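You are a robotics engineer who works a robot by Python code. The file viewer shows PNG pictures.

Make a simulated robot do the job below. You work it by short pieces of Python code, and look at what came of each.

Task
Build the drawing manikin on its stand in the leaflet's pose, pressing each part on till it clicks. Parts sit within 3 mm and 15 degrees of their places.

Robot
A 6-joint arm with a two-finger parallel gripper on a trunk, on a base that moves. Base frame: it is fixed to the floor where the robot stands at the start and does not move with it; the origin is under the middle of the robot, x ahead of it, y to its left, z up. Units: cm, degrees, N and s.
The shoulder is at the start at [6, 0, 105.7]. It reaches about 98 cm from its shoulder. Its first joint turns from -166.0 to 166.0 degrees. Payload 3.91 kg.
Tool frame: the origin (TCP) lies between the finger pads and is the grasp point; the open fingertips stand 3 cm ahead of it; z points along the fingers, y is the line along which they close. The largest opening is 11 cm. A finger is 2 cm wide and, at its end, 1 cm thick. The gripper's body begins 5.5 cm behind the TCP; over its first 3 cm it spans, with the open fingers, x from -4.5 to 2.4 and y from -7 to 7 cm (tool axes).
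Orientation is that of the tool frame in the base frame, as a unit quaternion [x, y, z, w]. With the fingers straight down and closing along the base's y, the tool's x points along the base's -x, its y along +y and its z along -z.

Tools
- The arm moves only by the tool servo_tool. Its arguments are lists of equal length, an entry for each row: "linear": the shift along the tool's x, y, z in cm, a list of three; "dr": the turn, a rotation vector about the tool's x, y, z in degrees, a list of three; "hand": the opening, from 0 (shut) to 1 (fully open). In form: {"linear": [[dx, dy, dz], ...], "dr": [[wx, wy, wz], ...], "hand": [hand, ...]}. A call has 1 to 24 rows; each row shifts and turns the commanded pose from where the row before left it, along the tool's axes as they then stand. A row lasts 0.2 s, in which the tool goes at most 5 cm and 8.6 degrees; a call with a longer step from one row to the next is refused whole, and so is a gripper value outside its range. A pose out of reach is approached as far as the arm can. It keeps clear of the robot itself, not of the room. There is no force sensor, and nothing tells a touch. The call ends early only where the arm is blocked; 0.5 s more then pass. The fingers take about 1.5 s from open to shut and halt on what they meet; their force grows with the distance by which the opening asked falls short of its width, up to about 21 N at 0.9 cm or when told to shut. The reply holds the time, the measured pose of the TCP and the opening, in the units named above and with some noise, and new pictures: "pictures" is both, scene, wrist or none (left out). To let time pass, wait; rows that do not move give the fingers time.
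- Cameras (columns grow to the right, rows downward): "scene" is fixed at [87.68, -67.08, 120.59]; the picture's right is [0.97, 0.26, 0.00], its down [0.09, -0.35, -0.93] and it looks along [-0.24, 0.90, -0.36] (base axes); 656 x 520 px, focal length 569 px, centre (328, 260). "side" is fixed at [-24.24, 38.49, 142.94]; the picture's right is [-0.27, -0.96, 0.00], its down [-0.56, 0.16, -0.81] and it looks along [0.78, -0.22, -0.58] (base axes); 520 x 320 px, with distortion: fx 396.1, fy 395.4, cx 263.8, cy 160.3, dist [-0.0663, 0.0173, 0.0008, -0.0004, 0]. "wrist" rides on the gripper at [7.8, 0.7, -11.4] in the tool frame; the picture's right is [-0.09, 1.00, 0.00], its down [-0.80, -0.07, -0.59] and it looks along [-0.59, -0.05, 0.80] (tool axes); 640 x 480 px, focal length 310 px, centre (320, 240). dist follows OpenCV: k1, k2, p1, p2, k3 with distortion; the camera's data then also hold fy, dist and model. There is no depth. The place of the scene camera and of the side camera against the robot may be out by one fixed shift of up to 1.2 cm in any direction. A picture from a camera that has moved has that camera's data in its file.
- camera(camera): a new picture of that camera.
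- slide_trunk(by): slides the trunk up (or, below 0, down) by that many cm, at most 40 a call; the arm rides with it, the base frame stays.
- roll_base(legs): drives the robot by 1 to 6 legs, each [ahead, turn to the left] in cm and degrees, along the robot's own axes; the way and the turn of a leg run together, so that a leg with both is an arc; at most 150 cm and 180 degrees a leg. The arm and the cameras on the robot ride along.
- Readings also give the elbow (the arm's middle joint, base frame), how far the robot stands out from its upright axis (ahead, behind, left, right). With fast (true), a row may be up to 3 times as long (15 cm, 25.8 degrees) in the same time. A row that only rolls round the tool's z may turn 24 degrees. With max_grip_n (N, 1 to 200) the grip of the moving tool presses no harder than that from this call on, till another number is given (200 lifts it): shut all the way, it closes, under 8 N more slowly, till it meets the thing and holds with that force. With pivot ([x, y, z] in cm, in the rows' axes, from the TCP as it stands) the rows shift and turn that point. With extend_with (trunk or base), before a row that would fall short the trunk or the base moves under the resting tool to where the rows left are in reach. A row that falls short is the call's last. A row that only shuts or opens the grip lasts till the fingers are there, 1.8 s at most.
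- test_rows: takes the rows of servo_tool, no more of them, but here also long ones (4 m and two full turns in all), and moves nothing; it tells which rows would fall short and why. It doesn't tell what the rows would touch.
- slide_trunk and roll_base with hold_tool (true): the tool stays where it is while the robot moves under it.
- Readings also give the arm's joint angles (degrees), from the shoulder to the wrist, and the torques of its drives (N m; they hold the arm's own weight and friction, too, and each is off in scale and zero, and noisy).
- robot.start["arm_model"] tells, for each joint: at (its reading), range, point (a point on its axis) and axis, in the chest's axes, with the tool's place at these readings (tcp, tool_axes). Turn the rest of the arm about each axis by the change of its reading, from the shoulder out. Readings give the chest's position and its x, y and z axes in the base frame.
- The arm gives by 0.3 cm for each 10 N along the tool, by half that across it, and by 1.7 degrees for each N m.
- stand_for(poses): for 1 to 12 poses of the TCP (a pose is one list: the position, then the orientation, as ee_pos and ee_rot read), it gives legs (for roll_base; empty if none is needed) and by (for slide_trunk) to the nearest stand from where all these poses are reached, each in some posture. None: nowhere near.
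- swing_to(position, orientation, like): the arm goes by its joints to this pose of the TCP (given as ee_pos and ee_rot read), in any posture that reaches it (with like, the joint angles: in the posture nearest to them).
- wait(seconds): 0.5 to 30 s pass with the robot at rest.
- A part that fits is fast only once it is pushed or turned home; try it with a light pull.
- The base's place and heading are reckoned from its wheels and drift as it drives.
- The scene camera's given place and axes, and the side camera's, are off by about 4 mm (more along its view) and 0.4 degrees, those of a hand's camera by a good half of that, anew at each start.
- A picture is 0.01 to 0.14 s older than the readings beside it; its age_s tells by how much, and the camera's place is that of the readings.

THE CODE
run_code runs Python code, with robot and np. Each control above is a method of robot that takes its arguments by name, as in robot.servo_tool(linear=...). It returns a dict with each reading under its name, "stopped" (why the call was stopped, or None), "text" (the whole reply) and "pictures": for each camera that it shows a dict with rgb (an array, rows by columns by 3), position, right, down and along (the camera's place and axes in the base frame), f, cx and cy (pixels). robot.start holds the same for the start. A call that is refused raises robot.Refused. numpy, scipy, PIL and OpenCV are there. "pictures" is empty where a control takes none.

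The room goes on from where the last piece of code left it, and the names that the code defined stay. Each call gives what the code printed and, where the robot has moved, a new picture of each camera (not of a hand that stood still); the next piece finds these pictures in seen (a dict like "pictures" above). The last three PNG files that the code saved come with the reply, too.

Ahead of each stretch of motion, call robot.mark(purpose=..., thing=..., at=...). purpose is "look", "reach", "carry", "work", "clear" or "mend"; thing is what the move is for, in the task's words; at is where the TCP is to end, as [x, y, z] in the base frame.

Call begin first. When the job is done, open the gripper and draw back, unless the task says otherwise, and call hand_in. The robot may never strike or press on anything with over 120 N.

Request:
begin()

```text
The code runs in /workdir/runs/start0.
t: 0.0
ee_pos: [46.27, -17.55, 110.65]
ee_rot: [-0.001, 1.0, 0.0, 0.0]
gripper_width: 10.99
joint angles: [23.7, 8.0, 0.0, 109.3, 0.0, 62.8, -23.7]
joint torques: [0.16, -12.71, 1.53, -7.47, 0.08, -0.22, -0.04]
elbow: [14.59, -4.11, 144.51]
trunk travel left (down, up): [-48.2, 12.8]
robot x, y, heading: [0.25, 0.13, 0.2]
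stands out: [51.6, 26.0, 26.3, 26.3]
chest position: [-0.01, 0.04, 105.58]
chest axes: [[1.0, 0.0, -0.0001], [0.0, 1.0, 0.0], [0.0001, 0.0, 1.0]]
at 0 s; pictures: scene, wrist, side
```

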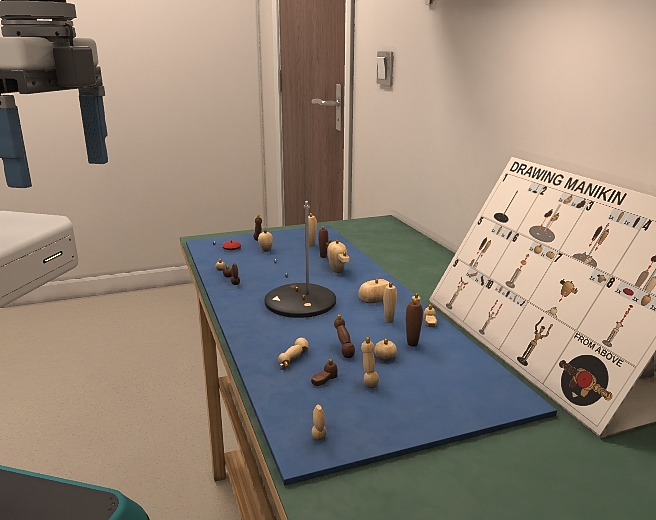

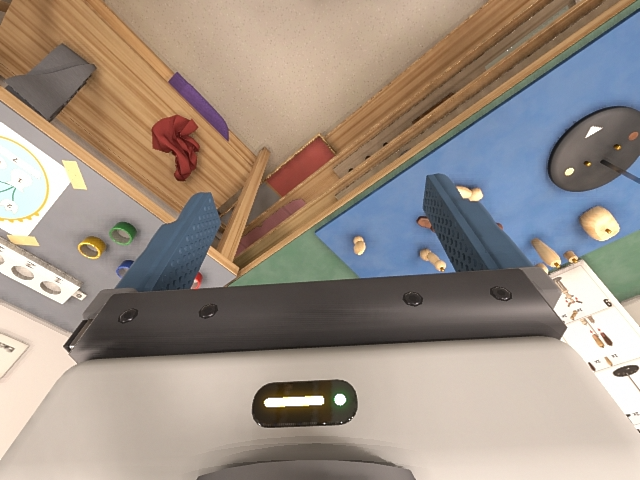

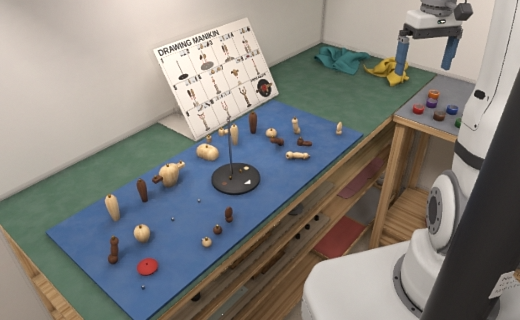

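```python
import numpy as np, cv2, json
from PIL import Image
s=robot.start
print(s.keys())
for k,v in s.items():
    if k not in('pictures',): print(k, v)
for n,p in s['pictures'].items():
    print(n,{k:(v if k!='rgb' else v.shape) for k,v in p.items()})
def up(rgb,box,sc,name):
    x0,y0,x1,y1=box
    im=Image.fromarray(np.asarray(rgb,dtype=np.uint8)).crop(box).resize((int((x1-x0)*sc),int((y1-y0)*sc)),Image.LANCZOS)
    im.save(name)
up(s['pictures']['scene']['rgb'],(420,140,656,440),4.5,'a.png')
up(s['pictures']['scene']['rgb'],(190,180,460,460),4.5,'b.png')
up(s['pictures']['side']['rgb'],(60,0,380,310),4,'c.png')
```

```text
dict_keys(['stopped', 'text', 't', 'ee_pos', 'ee_rot', 'gripper_width', 'joint angles', 'joint torques', 'elbow', 'trunk travel left (down, up)', 'robot x, y, heading', 'stands out', 'chest position', 'chest axes', 'pictures', 'arm_model'])
stopped None
text t: 0.0
ee_pos: [46.27, -17.55, 110.65]
ee_rot: [-0.001, 1.0, 0.0, 0.0]
gripper_width: 10.99
joint angles: [23.7, 8.0, 0.0, 109.3, 0.0, 62.8, -23.7]
joint torques: [0.16, -12.71, 1.53, -7.47, 0.08, -0.22, -0.04]
elbow: [14.59, -4.11, 144.51]
trunk travel left (down, up): [-48.2, 12.8]
robot x, y, heading: [0.25, 0.13, 0.2]
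stands out: [51.6, 26.0, 26.3, 26.3]
chest position: [-0.01, 0.04, 105.58]
chest axes: [[1.0, 0.0, -0.0001], [0.0, 1.0, 0.0], [0.0001, 0.0, 1.0]]
t 0.0
ee_pos [46.27, -17.55, 110.65]
ee_rot [-0.001, 1.0, 0.0, 0.0]
gripper_width 10.99
joint angles [23.7, 8.0, 0.0, 109.3, 0.0, 62.8, -23.7]
joint torques [0.16, -12.71, 1.53, -7.47, 0.08, -0.22, -0.04]
elbow [14.59, -4.11, 144.51]
trunk travel left (down, up) [-48.2, 12.8]
robot x, y, heading [0.25, 0.13, 0.2]
stands out [51.6, 26.0, 26.3, 26.3]
chest position [-0.01, 0.04, 105.58]
chest axes [[1.0, 0.0, -0.0001], [0.0, 1.0, 0.0], [0.0001, 0.0, 1.0]]
arm_model {'at': [23.67, 7.96, 0.0, 109.27, -0.01, 62.77, -23.66], 'range': [[-164.0, 164.0], [-84.0, 118.0], [0.0, 0.0], [2.0, 147.0], [-164.0, 164.0], [-115.0, 115.0], [-172.0, 172.0]], 'point': [[5.99, 0.0, -15.98], [5.99, 0.0, 0.02], [7.51, -0.67, 11.9], [14.49, -3.73, 39.11], [25.71, -8.65, 37.05], [46.21, -17.63, 25.54], [46.21, -17.63, 18.54]], 'axis': [[0.0001, 0.0, -1.0], [0.4015, 0.9159, 0.0], [0.0, 0.0, 0.0], [0.4015, 0.9159, 0.0], [0.8144, -0.357, -0.4575], [0.4014, 0.9159, -0.0001], [0.0001, -0.0001, -1.0]], 'slides': [False, False, False, False, False, False, False], 'tcp': [46.21, -17.63, 5.04], 'tool_axes': [[-1.0, 0.0001, -0.0001], [0.0001, 1.0, -0.0001], [0.0001, -0.0001, -1.0]]}
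scene {'position': array([ 87.68, -67.08, 120.59]), 'right': array([0.9666, 0.2563, 0.    ]), 'down': array([ 0.0926, -0.3493, -0.9324]), 'along': array([-0.239 ,  0.9013, -0.3613]), 'f': 568.7, 'cx': 328.0, 'cy': 260.0, 'age_s': 0.075, 'rgb': (520, 656, 3)}
wrist {'position': array([ 38.28, -16.93, 122.1 ]), 'right': array([ 0.0874,  0.9962, -0.0017]), 'down': array([ 0.8007, -0.0691,  0.595 ]), 'along': array([ 0.5926, -0.0533, -0.8037]), 'f': 310.1, 'cx': 320.0, 'cy': 240.0, 'age_s': 0.108, 'rgb': (480, 640, 3)}
side {'position': array([-24.24,  38.49, 142.94]), 'right': array([-0.2678, -0.9635,  0.    ]), 'down': array([-0.5631,  0.1565, -0.8114]), 'along': array([ 0.7818, -0.2173, -0.5844]), 'f': 396.1, 'cx': 263.8, 'cy': 160.3, 'fy': 395.4, 'dist': array([-0.0663,  0.0173,  0.0008, -0.0004,  0.    ]), 'model': 'radial', 'age_s': 0.109, 'rgb': (320, 520, 3)}
at 0 s; pictures: a.png, b.png, c.png
```

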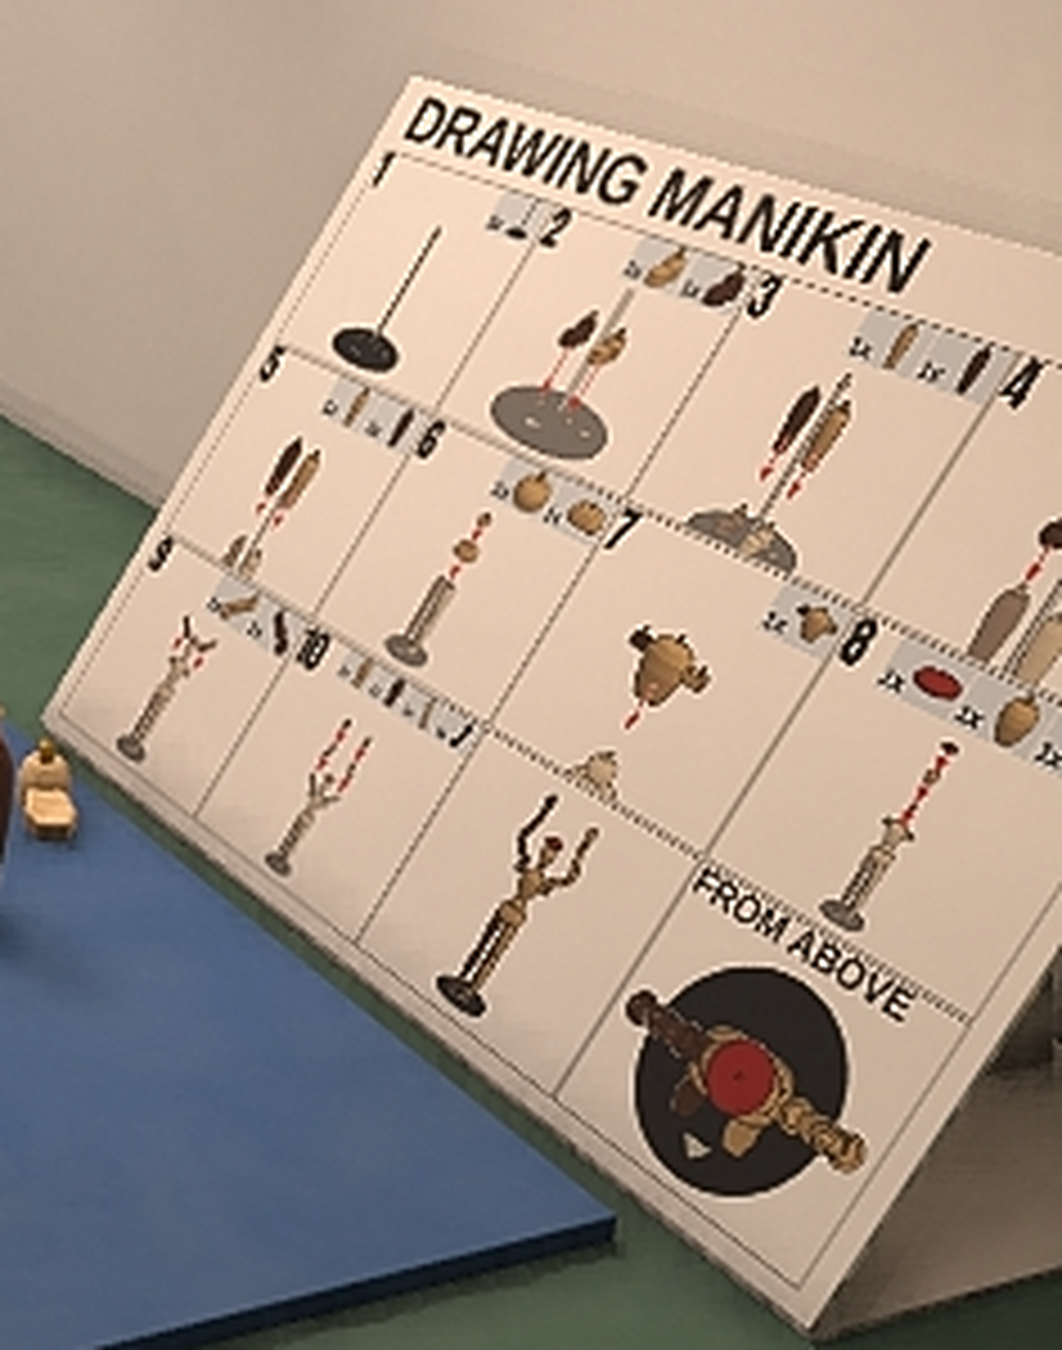

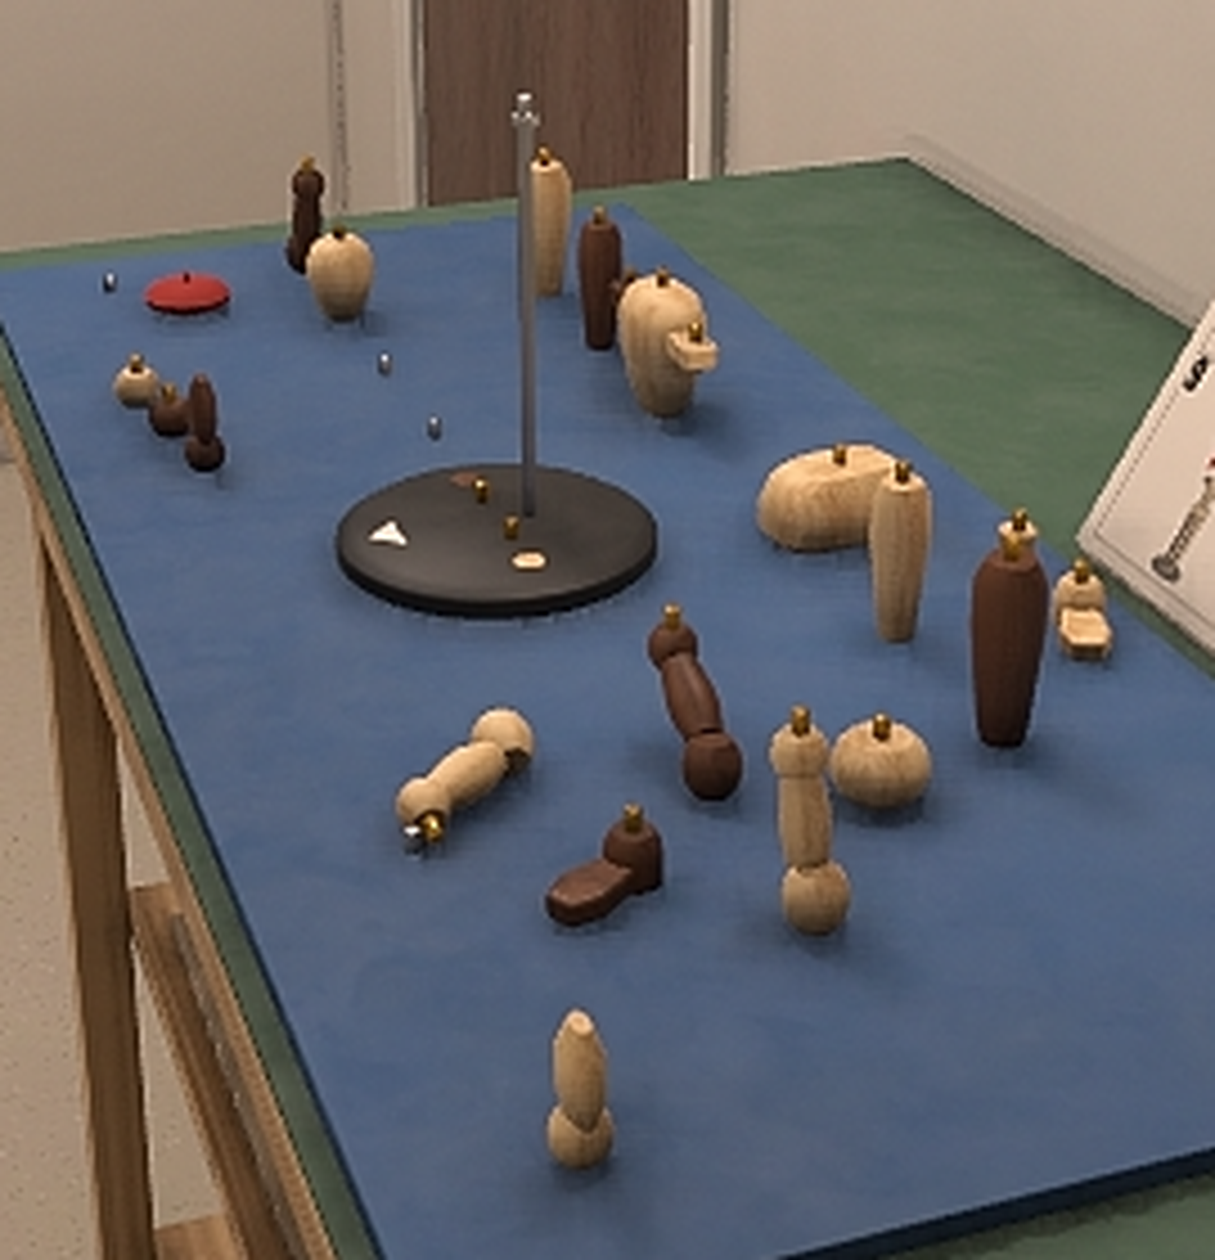

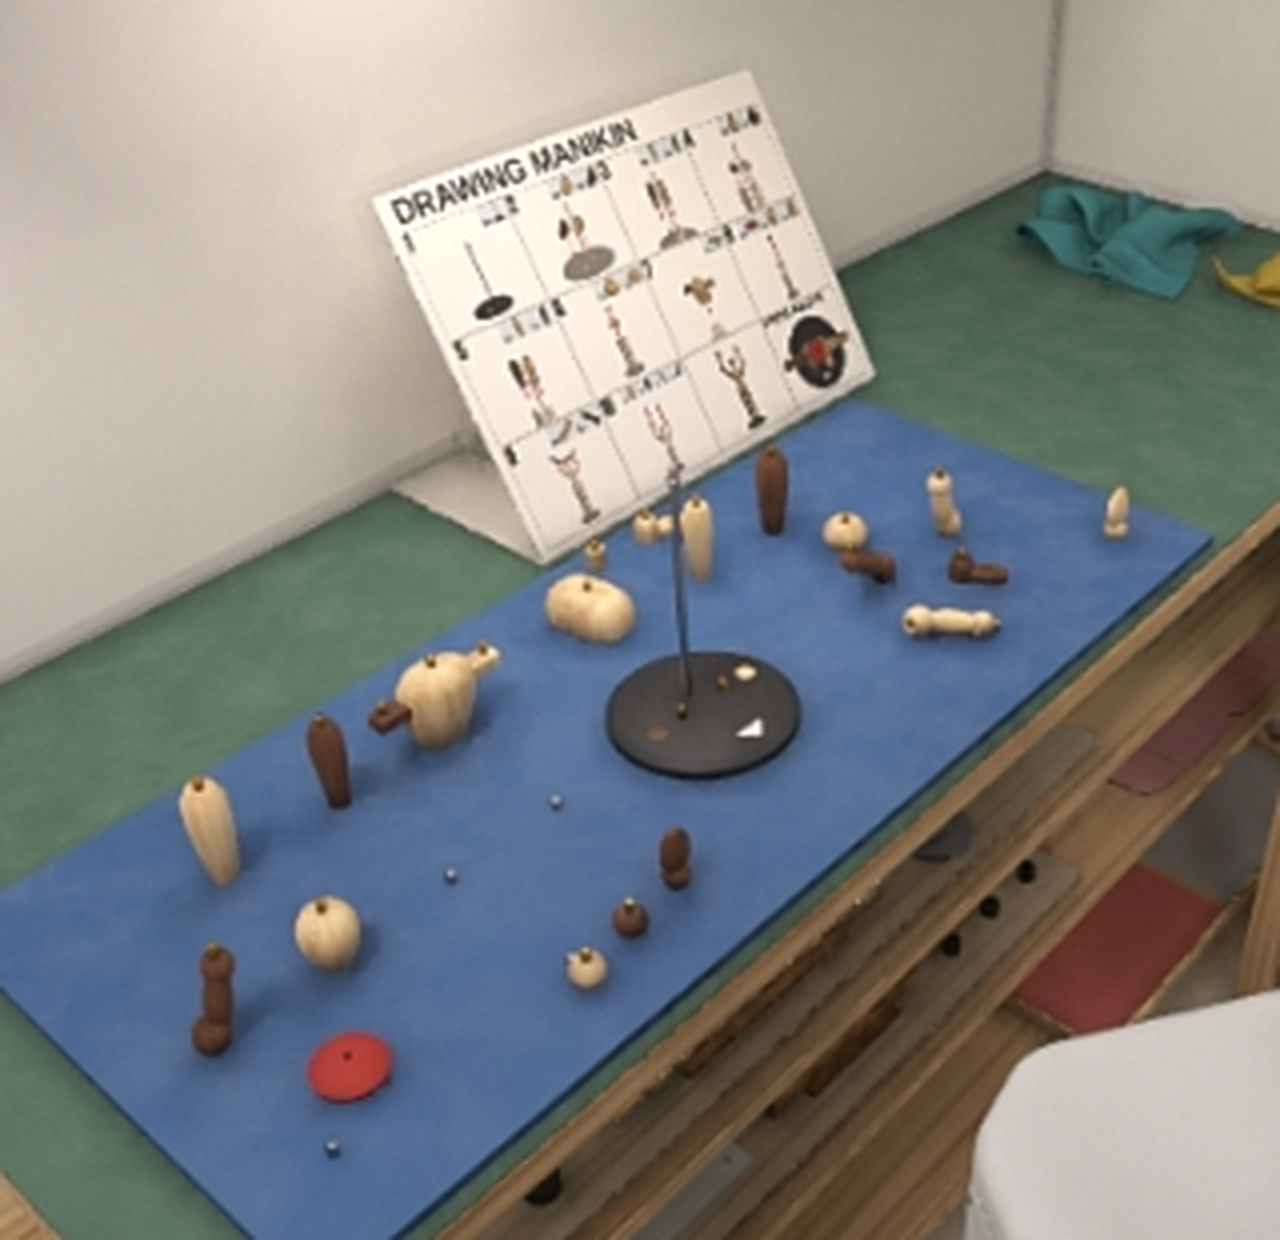

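```python
def grab(cam,n=8):
    acc=None
    for i in range(n):
        r=robot.camera(camera=cam)
        p=r['pictures'][cam]
        a=np.asarray(p['rgb']).astype(np.float32)
        acc=a if acc is None else acc+a
    q=dict(p); q['rgb']=acc/n
    return q,r
S0,r=grab('scene',12); D0,r=grab('side',12); W0,r=grab('wrist',6)
print(r['text'])
def up(rgb,box,sc,name,grid=0,gamma=1.0,interp=Image.BICUBIC):
    from PIL import ImageDraw
    x0,y0,x1,y1=box
    a=np.clip(np.asarray(rgb,dtype=np.float32),0,255)
    a=(255*(a/255)**gamma).astype(np.uint8)
    im=Image.fromarray(a).crop(box).resize((int((x1-x0)*sc),int((y1-y0)*sc)),interp)
    if grid:
        d=ImageDraw.Draw(im)
        for x in range((x0//grid+1)*grid,x1,grid):
            X=(x-x0+.5)*sc; d.line([(X,0),(X,8)],fill=(255,255,0)); d.text((X+2,8),str(x),fill=(255,255,0))
        for y in range((y0//grid+1)*grid,y1,grid):
            Y=(y-y0+.5)*sc; d.line([(0,Y),(8,Y)],fill=(255,255,0)); d.text((10,Y-4),str(y),fill=(255,255,0))
    if name: im.save(name)
    return im
up(S0['rgb'],(530,150,656,290),8,'a.png',interp=Image.LANCZOS)
up(S0['rgb'],(510,290,640,440),8,'b.png',interp=Image.LANCZOS)
up(S0['rgb'],(425,200,560,350),8,'c.png',interp=Image.LANCZOS)
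```

```text
taken
at 0 s; pictures: a.png, b.png, c.png
```

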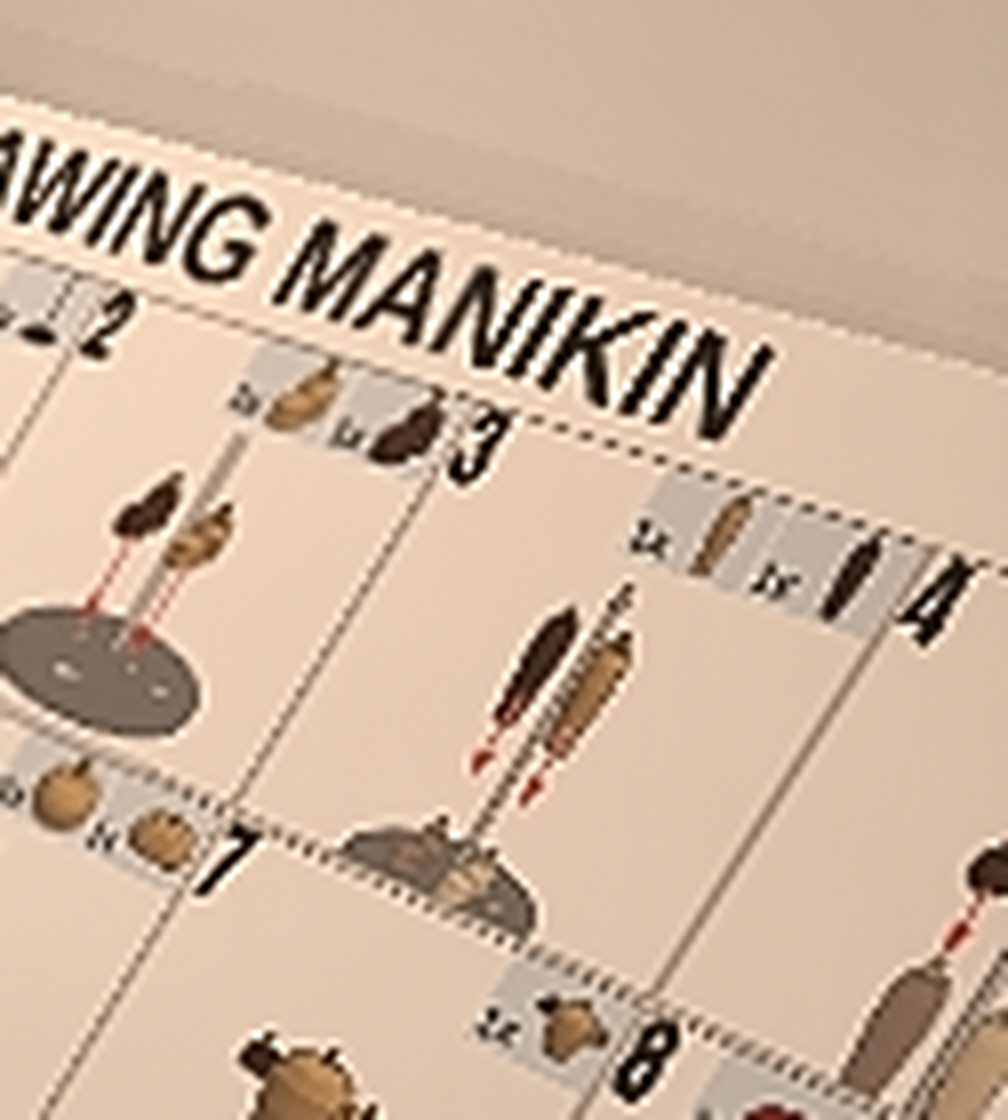

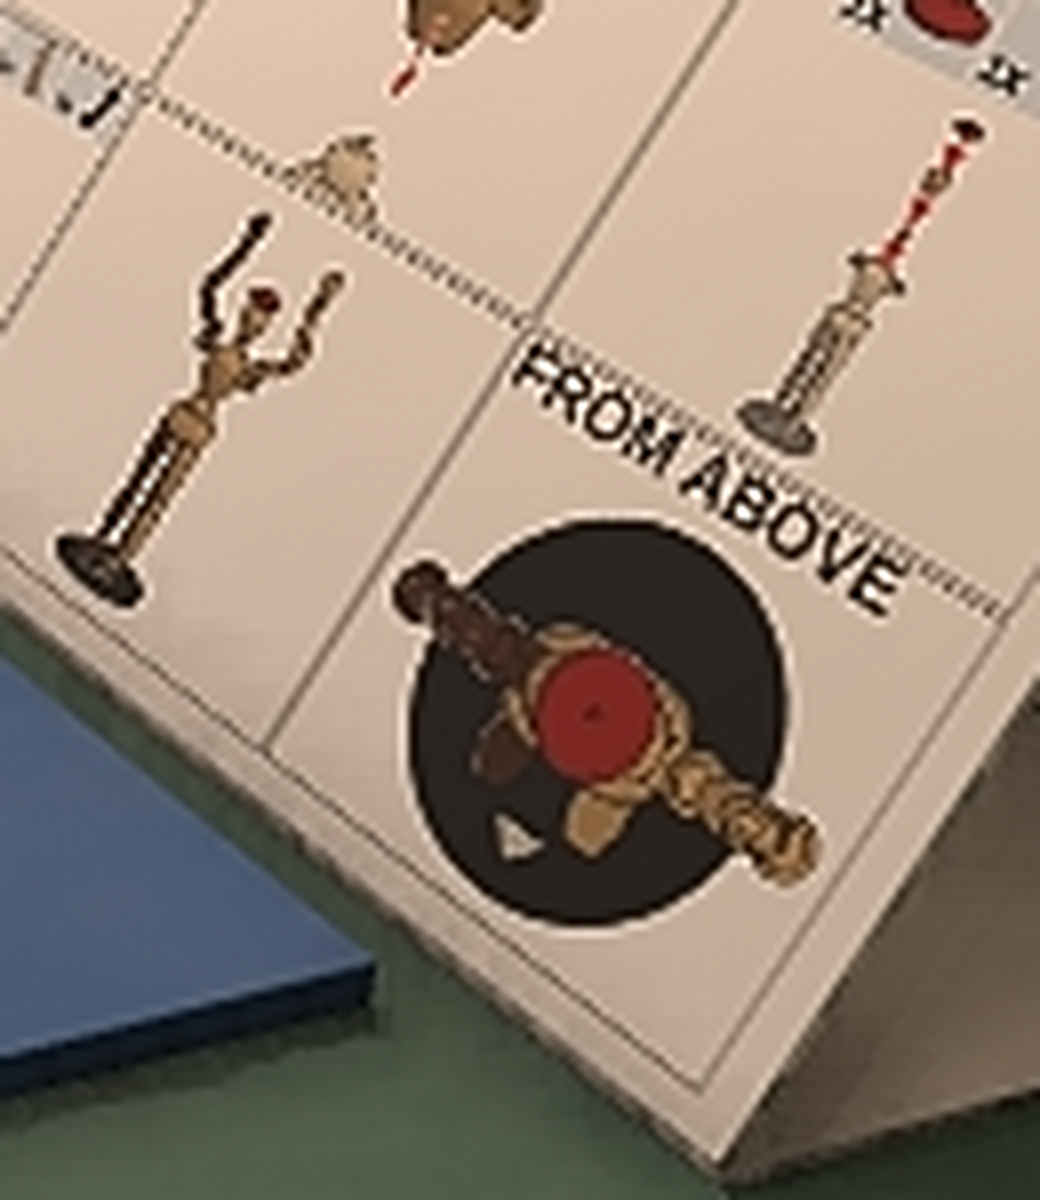

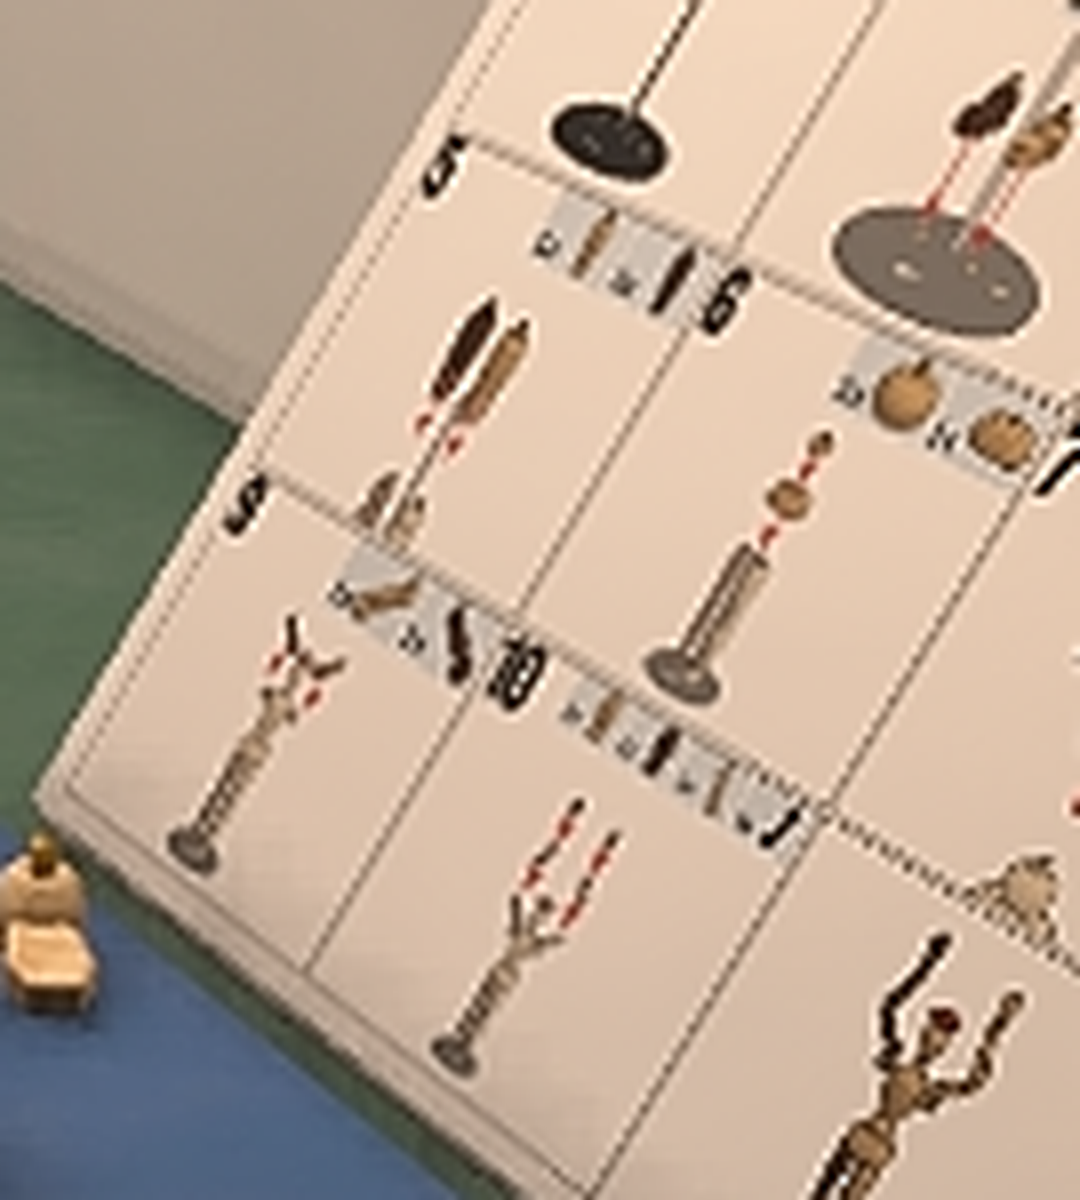

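```python
up(S0['rgb'],(200,190,360,325),7.5,'a.png',grid=10,gamma=.8)
up(S0['rgb'],(265,270,450,450),6.5,'b.png',grid=10,gamma=.8)
up(D0['rgb'],(195,100,355,205),8,'c.png',grid=10,gamma=.8)
```

```text
at 0 s; pictures: a.png, b.png, c.png
```

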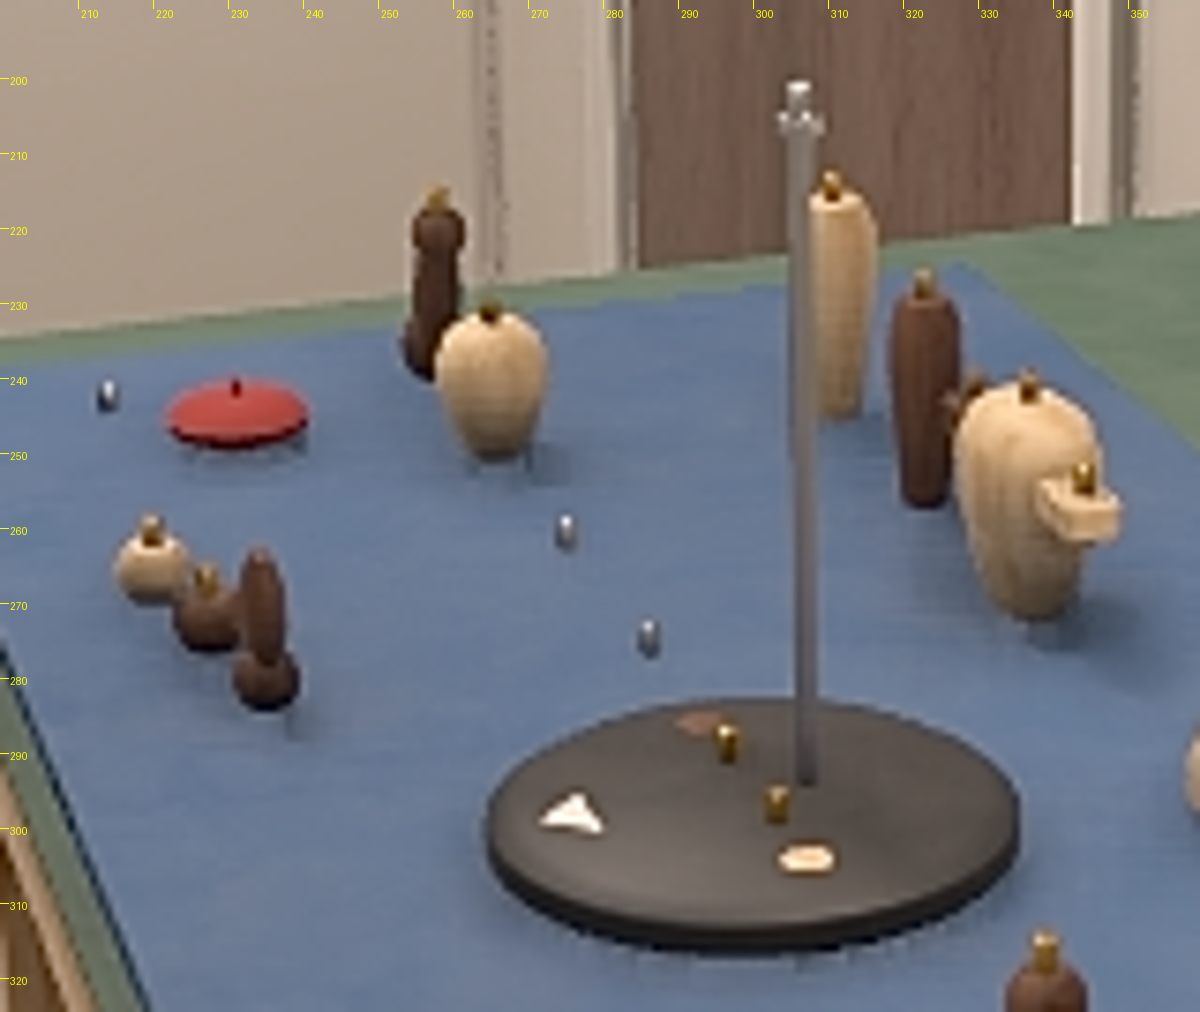

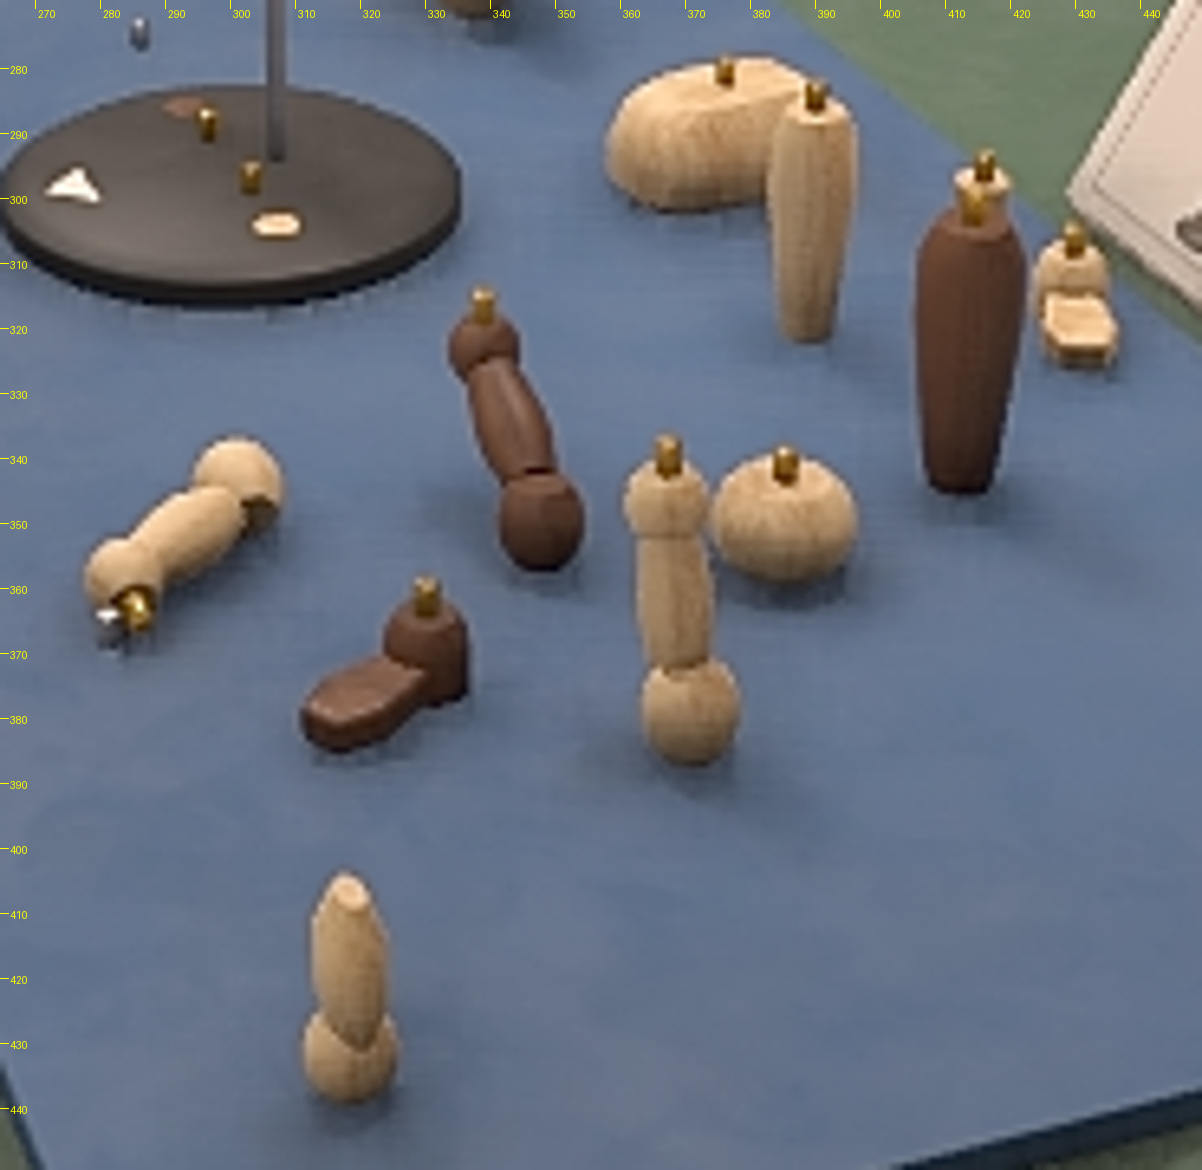

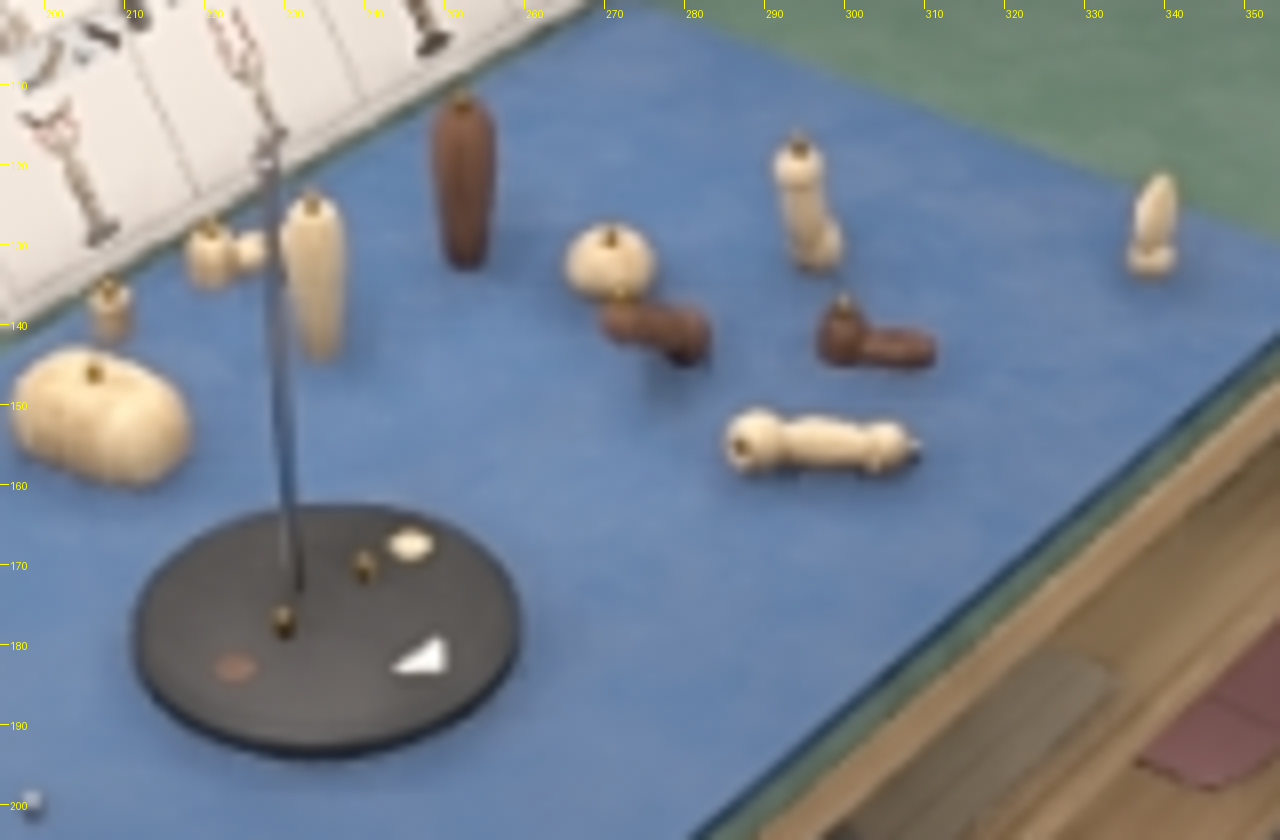

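```python
up(D0['rgb'],(95,150,265,300),7.5,'a.png',grid=10,gamma=.8)
up(W0['rgb'],(500,90,640,290),6,'b.png',grid=10,gamma=1)
up(W0['rgb'],(330,160,520,290),6,'c.png',grid=10,gamma=1)
```

```text
at 0 s; pictures: a.png, b.png, c.png
```

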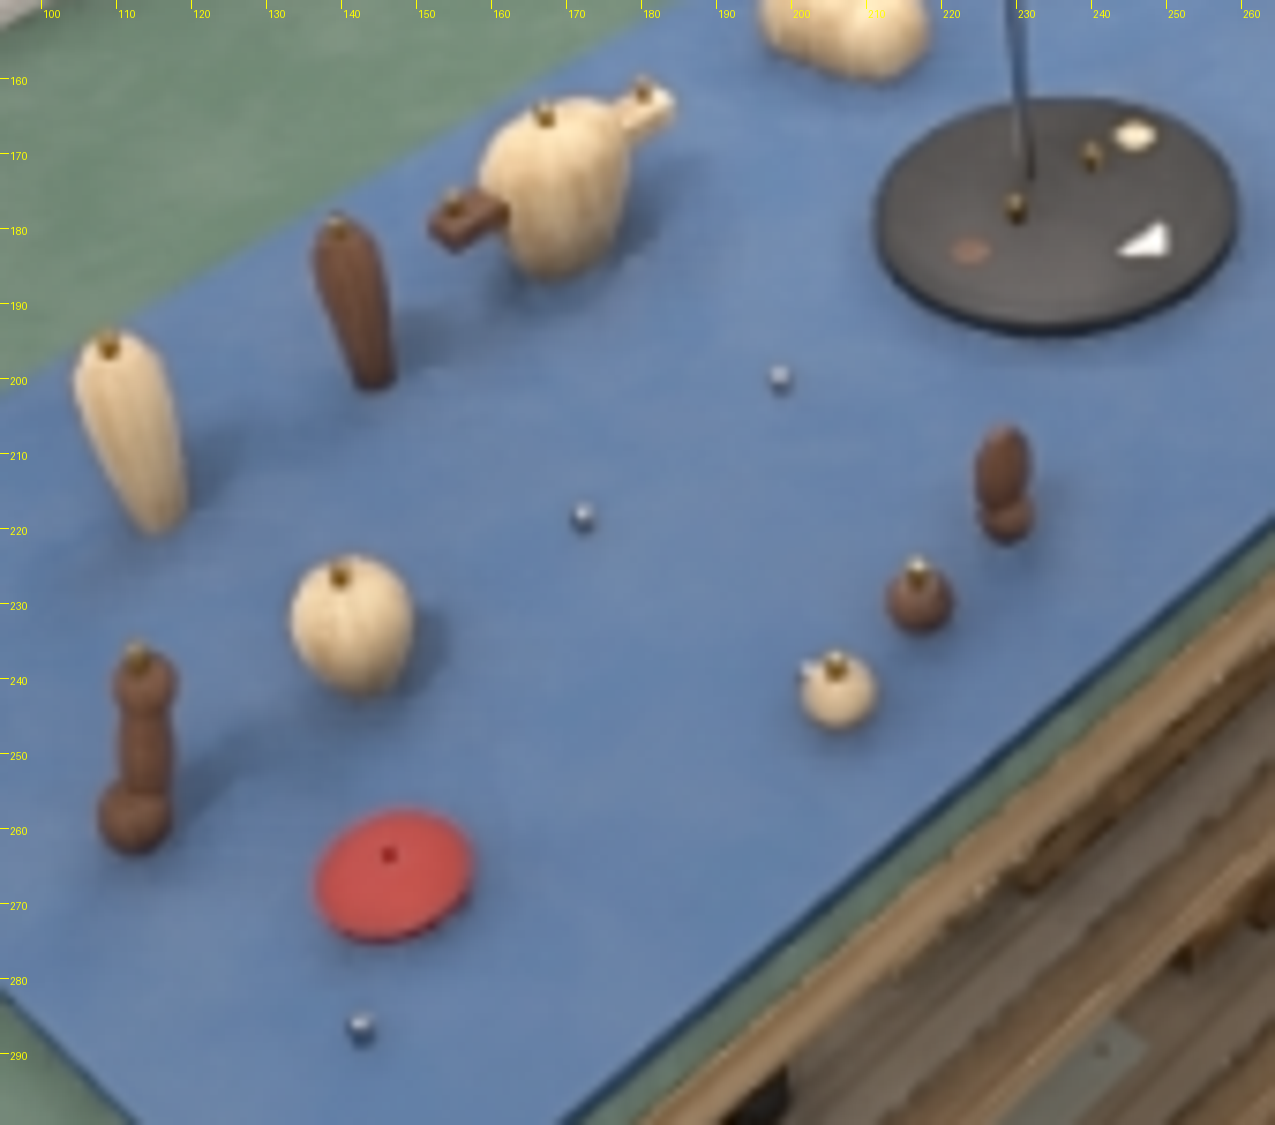

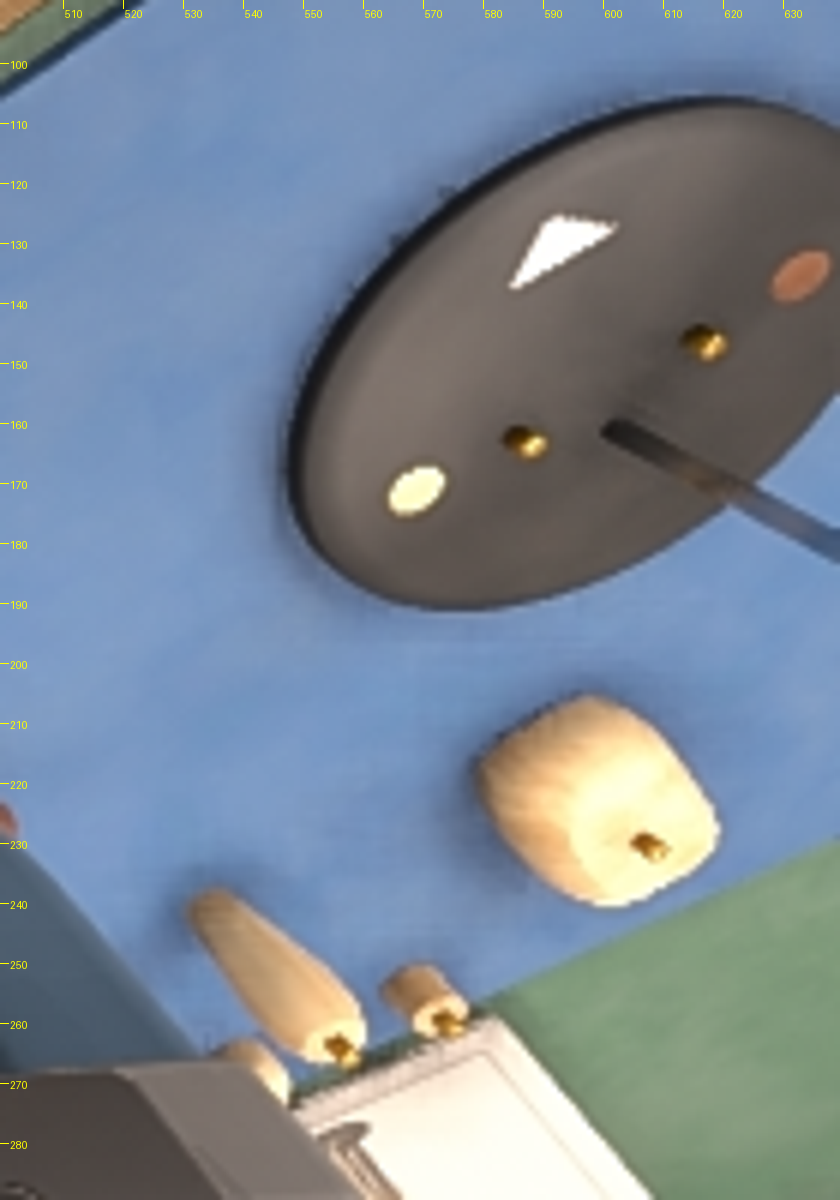

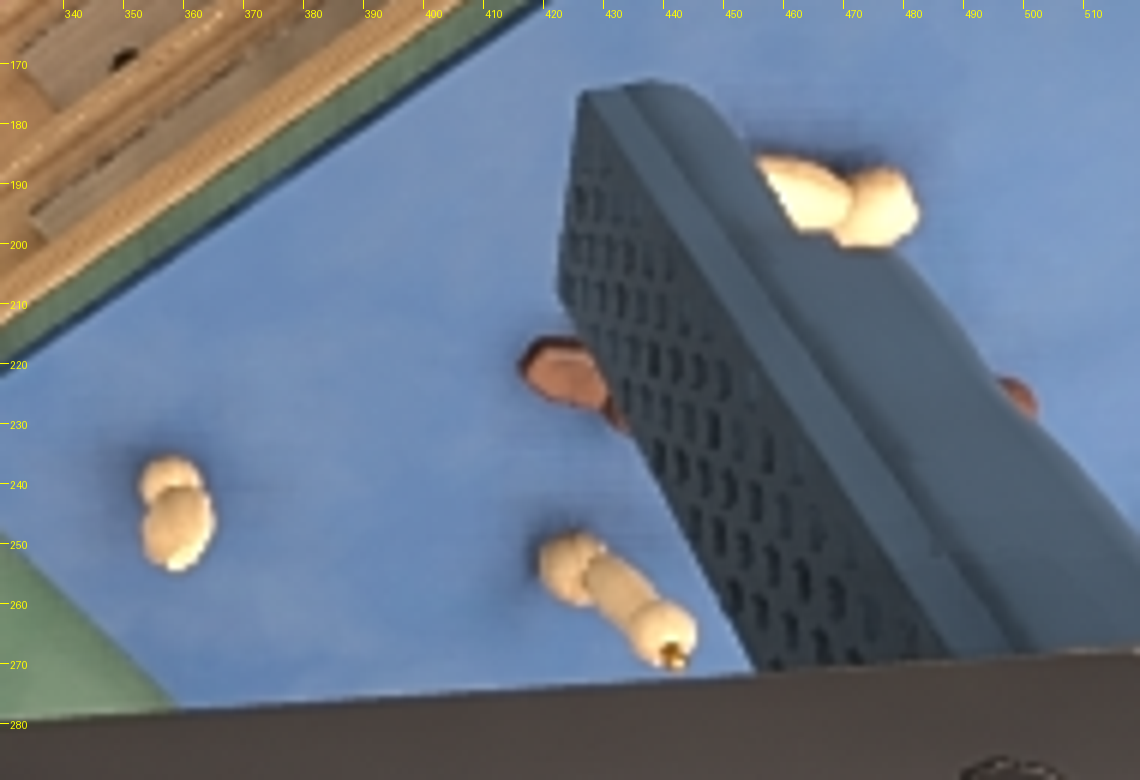

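```python
from scipy.spatial.transform import Rotation as Rot
from scipy.optimize import least_squares
def camR(c):
    M=np.array([c['right'],c['down'],c['along']],float)
    U,_,Vt=np.linalg.svd(M); return U@Vt
def proj(c,P):
    P=np.asarray(P,float); q=(P-np.asarray(c['position']))@camR(c).T
    x=q[...,0]/q[...,2]; y=q[...,1]/q[...,2]
    if 'dist' in c and c['dist'] is not None:
        k1,k2,p1,p2,k3=c['dist']; r2=x*x+y*y; f=1+k1*r2+k2*r2*r2+k3*r2**3
        x,y=x*f+2*p1*x*y+p2*(r2+2*x*x), y*f+p1*(r2+2*y*y)+2*p2*x*y
    return np.stack([c['f']*x+c['cx'],c.get('fy',c['f'])*y+c['cy']],-1)
def ray(c,uv):
    uv=np.asarray(uv,float)
    xd=(uv[...,0]-c['cx'])/c['f']; yd=(uv[...,1]-c['cy'])/c.get('fy',c['f']); x,y=xd,yd
    if 'dist' in c and c['dist'] is not None:
        k1,k2,p1,p2,k3=c['dist']
        for i in range(10):
            r2=x*x+y*y; f=1+k1*r2+k2*r2*r2+k3*r2**3
            x,y=(xd-(2*p1*x*y+p2*(r2+2*x*x)))/f,(yd-(p1*(r2+2*y*y)+2*p2*x*y))/f
    d=np.stack([x,y,np.ones_like(x)],-1)@camR(c); return d/np.linalg.norm(d,axis=-1,keepdims=True)
def onz(c,uv,z):
    d=ray(c,uv); p=np.asarray(c['position'],float); return p+d*((z-p[2])/d[...,2])[...,None]
def tri(obs):
    A=np.zeros((3,3));b=np.zeros(3)
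    for c,uv in obs:
        d=ray(c,uv);M=np.eye(3)-np.outer(d,d);A+=M;b+=M@np.asarray(c['position'])
    P=np.linalg.solve(A,b)
    return P,[np.round(proj(c,P)-uv,1) for c,uv in obs]
Z={'sa':(200,190,7.5),'sb':(265,270,6.5),'dc':(195,100,8),'da':(95,150,7.5),'wb':(500,90,6),'wc':(330,160,6)}
def zz(k,X,Y):
    x0,y0,sc=Z[k]; return np.array([x0+X/sc,y0+Y/sc])
O={'pegD':[('sa',728,743),('dc',283,622),('wb',705,343)],
'pegL':[('sa',777,804),('dc',364,567),('wb',526,441)],
'rodtop':[('sa',798,92),('dc',272,135)],
'rodfoot':[('sa',807,781),('dc',297,590),('wb',612,430)],
'dotL':[('sa',806,858),('dc',410,545),('wb',417,490)],
'dotD':[('sa',700,721),('dc',235,668),('wb',801,276)],
'pelvis':[('sb',725,72),('dc',95,373),('wb',650,847)],
'shinL':[('sb',816,95),('dc',312,203),('wb',342,1050)],
'neck':[('sb',985,165),('dc',108,288),('wb',448,1023)],
'thighD':[('sb',972,207),('dc',462,101)],
'footL':[('sb',1074,240),('dc',209,229)],
'waist':[('sb',786,465),('dc',611,237)],
'uarmD':[('sb',484,305),('dc',621,294)],
'uarmD_b':[('sb',541,520),('dc',686,338)],
'farmL':[('sb',668,456),('dc',799,146),('wc',673,657)],
'farmL_b':[('sb',691,712),('dc',818,245),('wc',575,568)],
'footD':[('sb',427,597),('dc',843,304)],
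'handL':[('sb',349,890),('dc',1162,180),('wc',176,555)],
'handL_b':[('sb',350,1055),('dc',1151,256),('wc',171,486)],
'uarmL_b':[('sb',238,482),('dc',757,440),('wc',877,208)],
'uarmL_s':[('sb',124,578),('dc',886,446)],
'chest':[('sa',1029,387),('da',545,115)],
'shL':[('sa',1084,477),('da',643,90)],
'shD':[('sa',975,381),('da',454,204)],
'shinD':[('sa',924,283),('da',337,224)],
'thighL':[('sa',832,186),('da',109,345)],
'head':[('sa',490,311),('da',340,576)],
'farmD':[('sa',437,198),('da',136,655)],
'farmD_b':[('sa',433,350),('da',135,817)],
'beret':[('sa',236,387),('da',389,855)],
'kneeL':[('sa',152,530),('da',835,666)],
'kneeD':[('sa',206,579),('da',917,573)],
'handD':[('sa',260,555),('da',1005,432)],
'handD_b':[('sa',266,678),('da',1005,515)],
'pin1':[('sa',108,396),('da',361,1028)],
'pin2':[('sa',566,532),('da',583,518)],
'pin3':[('sa',649,638),('da',779,379)]}
C0={'s':S0,'d':D0,'w':W0}
P0={}
for n,o in O.items():
    P,e=tri([(C0[k[0]],zz(k,X,Y)) for k,X,Y in o]); P0[n]=P
    print(n,np.round(P,2),[list(x) for x in e])
```

```text
pegD [57.75 24.73 77.62] [[np.float64(1.8), np.float64(-0.9)], [np.float64(0.7), np.float64(0.1)], [np.float64(0.3), np.float64(-1.9)]]
pegL [59.98 21.48 77.65] [[np.float64(1.7), np.float64(-0.7)], [np.float64(0.6), np.float64(0.1)], [np.float64(0.4), np.float64(-1.7)]]
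rodtop [59.87 23.85 94.65] [[np.float64(0.8), np.float64(-1.2)], [np.float64(0.5), np.float64(0.9)]]
rodfoot [60.02 23.85 77.2 ] [[np.float64(1.7), np.float64(-0.6)], [np.float64(0.5), np.float64(-0.2)], [np.float64(0.3), np.float64(-2.1)]]
dotL [61.28 19.57 77.27] [[np.float64(1.7), np.float64(-0.7)], [np.float64(0.6), np.float64(0.0)], [np.float64(0.3), np.float64(-1.7)]]
dotD [56.39 26.65 77.19] [[np.float64(1.8), np.float64(-0.6)], [np.float64(0.7), np.float64(-0.0)], [np.float64(0.6), np.float64(-2.2)]]
pelvis [71.9  28.67 79.18] [[np.float64(1.8), np.float64(-1.0)], [np.float64(0.7), np.float64(0.1)], [np.float64(0.5), np.float64(-1.7)]]
shinL [75.73 19.67 82.66] [[np.float64(1.6), np.float64(-0.9)], [np.float64(0.7), np.float64(0.2)], [np.float64(0.6), np.float64(-1.2)]]
neck [79.49 27.06 77.85] [[np.float64(1.6), np.float64(-0.8)], [np.float64(0.8), np.float64(0.3)], [np.float64(0.9), np.float64(-1.0)]]
thighD [80.4  12.8  83.28] [[np.float64(1.1), np.float64(-1.4)], [np.float64(0.5), np.float64(0.7)]]
footL [82.21 22.69 78.03] [[np.float64(1.0), np.float64(-1.3)], [np.float64(0.5), np.float64(0.8)]]
waist [76.92  7.82 78.48] [[np.float64(0.7), np.float64(-0.8)], [np.float64(0.3), np.float64(0.4)]]
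uarmD [69.32  9.67 80.75] [[np.float64(1.0), np.float64(-1.0)], [np.float64(0.5), np.float64(0.6)]]
uarmD_b [71.46  6.44 76.98] [[np.float64(0.7), np.float64(-0.7)], [np.float64(0.3), np.float64(0.4)]]
farmL [75.5   0.73 82.35] [[np.float64(1.2), np.float64(-0.9)], [np.float64(0.4), np.float64(0.1)], [np.float64(0.0), np.float64(-0.7)]]
farmL_b [76.4  -0.59 77.1 ] [[np.float64(1.3), np.float64(-1.3)], [np.float64(0.3), np.float64(0.2)], [np.float64(-0.4), np.float64(-0.6)]]
footD [70.28  0.58 78.21] [[np.float64(1.0), np.float64(-0.9)], [np.float64(0.4), np.float64(0.5)]]
handL [ 72.31 -13.18  80.44] [[np.float64(0.4), np.float64(-0.5)], [np.float64(0.2), np.float64(0.3)], [np.float64(0.0), np.float64(0.2)]]
handL_b [ 72.37 -13.11  76.91] [[np.float64(1.1), np.float64(-1.4)], [np.float64(0.1), np.float64(0.3)], [np.float64(-0.7), np.float64(-0.2)]]
uarmL_b [64.28  6.07 77.16] [[np.float64(1.1), np.float64(-0.8)], [np.float64(0.2), np.float64(-0.0)], [np.float64(-0.5), np.float64(-1.0)]]
uarmL_s [62.88  1.57 76.9 ] [[np.float64(0.6), np.float64(-0.5)], [np.float64(0.3), np.float64(0.3)]]
chest [61.33 40.35 82.03] [[np.float64(0.8), np.float64(-1.1)], [np.float64(0.6), np.float64(0.9)]]
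shL [63.68 36.91 80.83] [[np.float64(0.7), np.float64(-0.9)], [np.float64(0.5), np.float64(0.7)]]
shD [58.86 43.8  80.77] [[np.float64(0.6), np.float64(-0.8)], [np.float64(0.5), np.float64(0.7)]]
shinD [56.43 47.4  82.44] [[np.float64(0.9), np.float64(-1.1)], [np.float64(0.7), np.float64(1.1)]]
thighL [51.55 54.36 82.95] [[np.float64(0.7), np.float64(-0.9)], [np.float64(0.6), np.float64(0.9)]]
head [42.56 48.1  80.09] [[np.float64(0.6), np.float64(-0.7)], [np.float64(0.6), np.float64(0.8)]]
farmD [38.89 53.41 81.88] [[np.float64(0.8), np.float64(-0.9)], [np.float64(0.8), np.float64(1.1)]]
farmD_b [38.05 54.62 76.37] [[np.float64(0.9), np.float64(-0.9)], [np.float64(0.9), np.float64(1.1)]]
beret [34.28 47.54 77.06] [[np.float64(0.6), np.float64(-0.6)], [np.float64(0.6), np.float64(0.7)]]
kneeL [37.61 34.38 77.59] [[np.float64(0.7), np.float64(-0.6)], [np.float64(0.6), np.float64(0.6)]]
kneeD [40.65 31.34 77.65] [[np.float64(0.9), np.float64(-0.8)], [np.float64(0.7), np.float64(0.7)]]
handD [43.8  27.9  79.92] [[np.float64(0.6), np.float64(-0.5)], [np.float64(0.4), np.float64(0.5)]]
handD_b [43.72 28.06 76.41] [[np.float64(0.8), np.float64(-0.7)], [np.float64(0.6), np.float64(0.6)]]
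pin1 [29.39 48.66 75.96] [[np.float64(0.7), np.float64(-0.6)], [np.float64(0.7), np.float64(0.8)]]
pin2 [47.42 41.06 76.07] [[np.float64(0.8), np.float64(-0.9)], [np.float64(0.7), np.float64(0.8)]]
pin3 [52.34 34.05 76.13] [[np.float64(1.0), np.float64(-1.0)], [np.float64(0.7), np.float64(0.9)]]
at 0 s; pictures: none, as the robot has not moved
```

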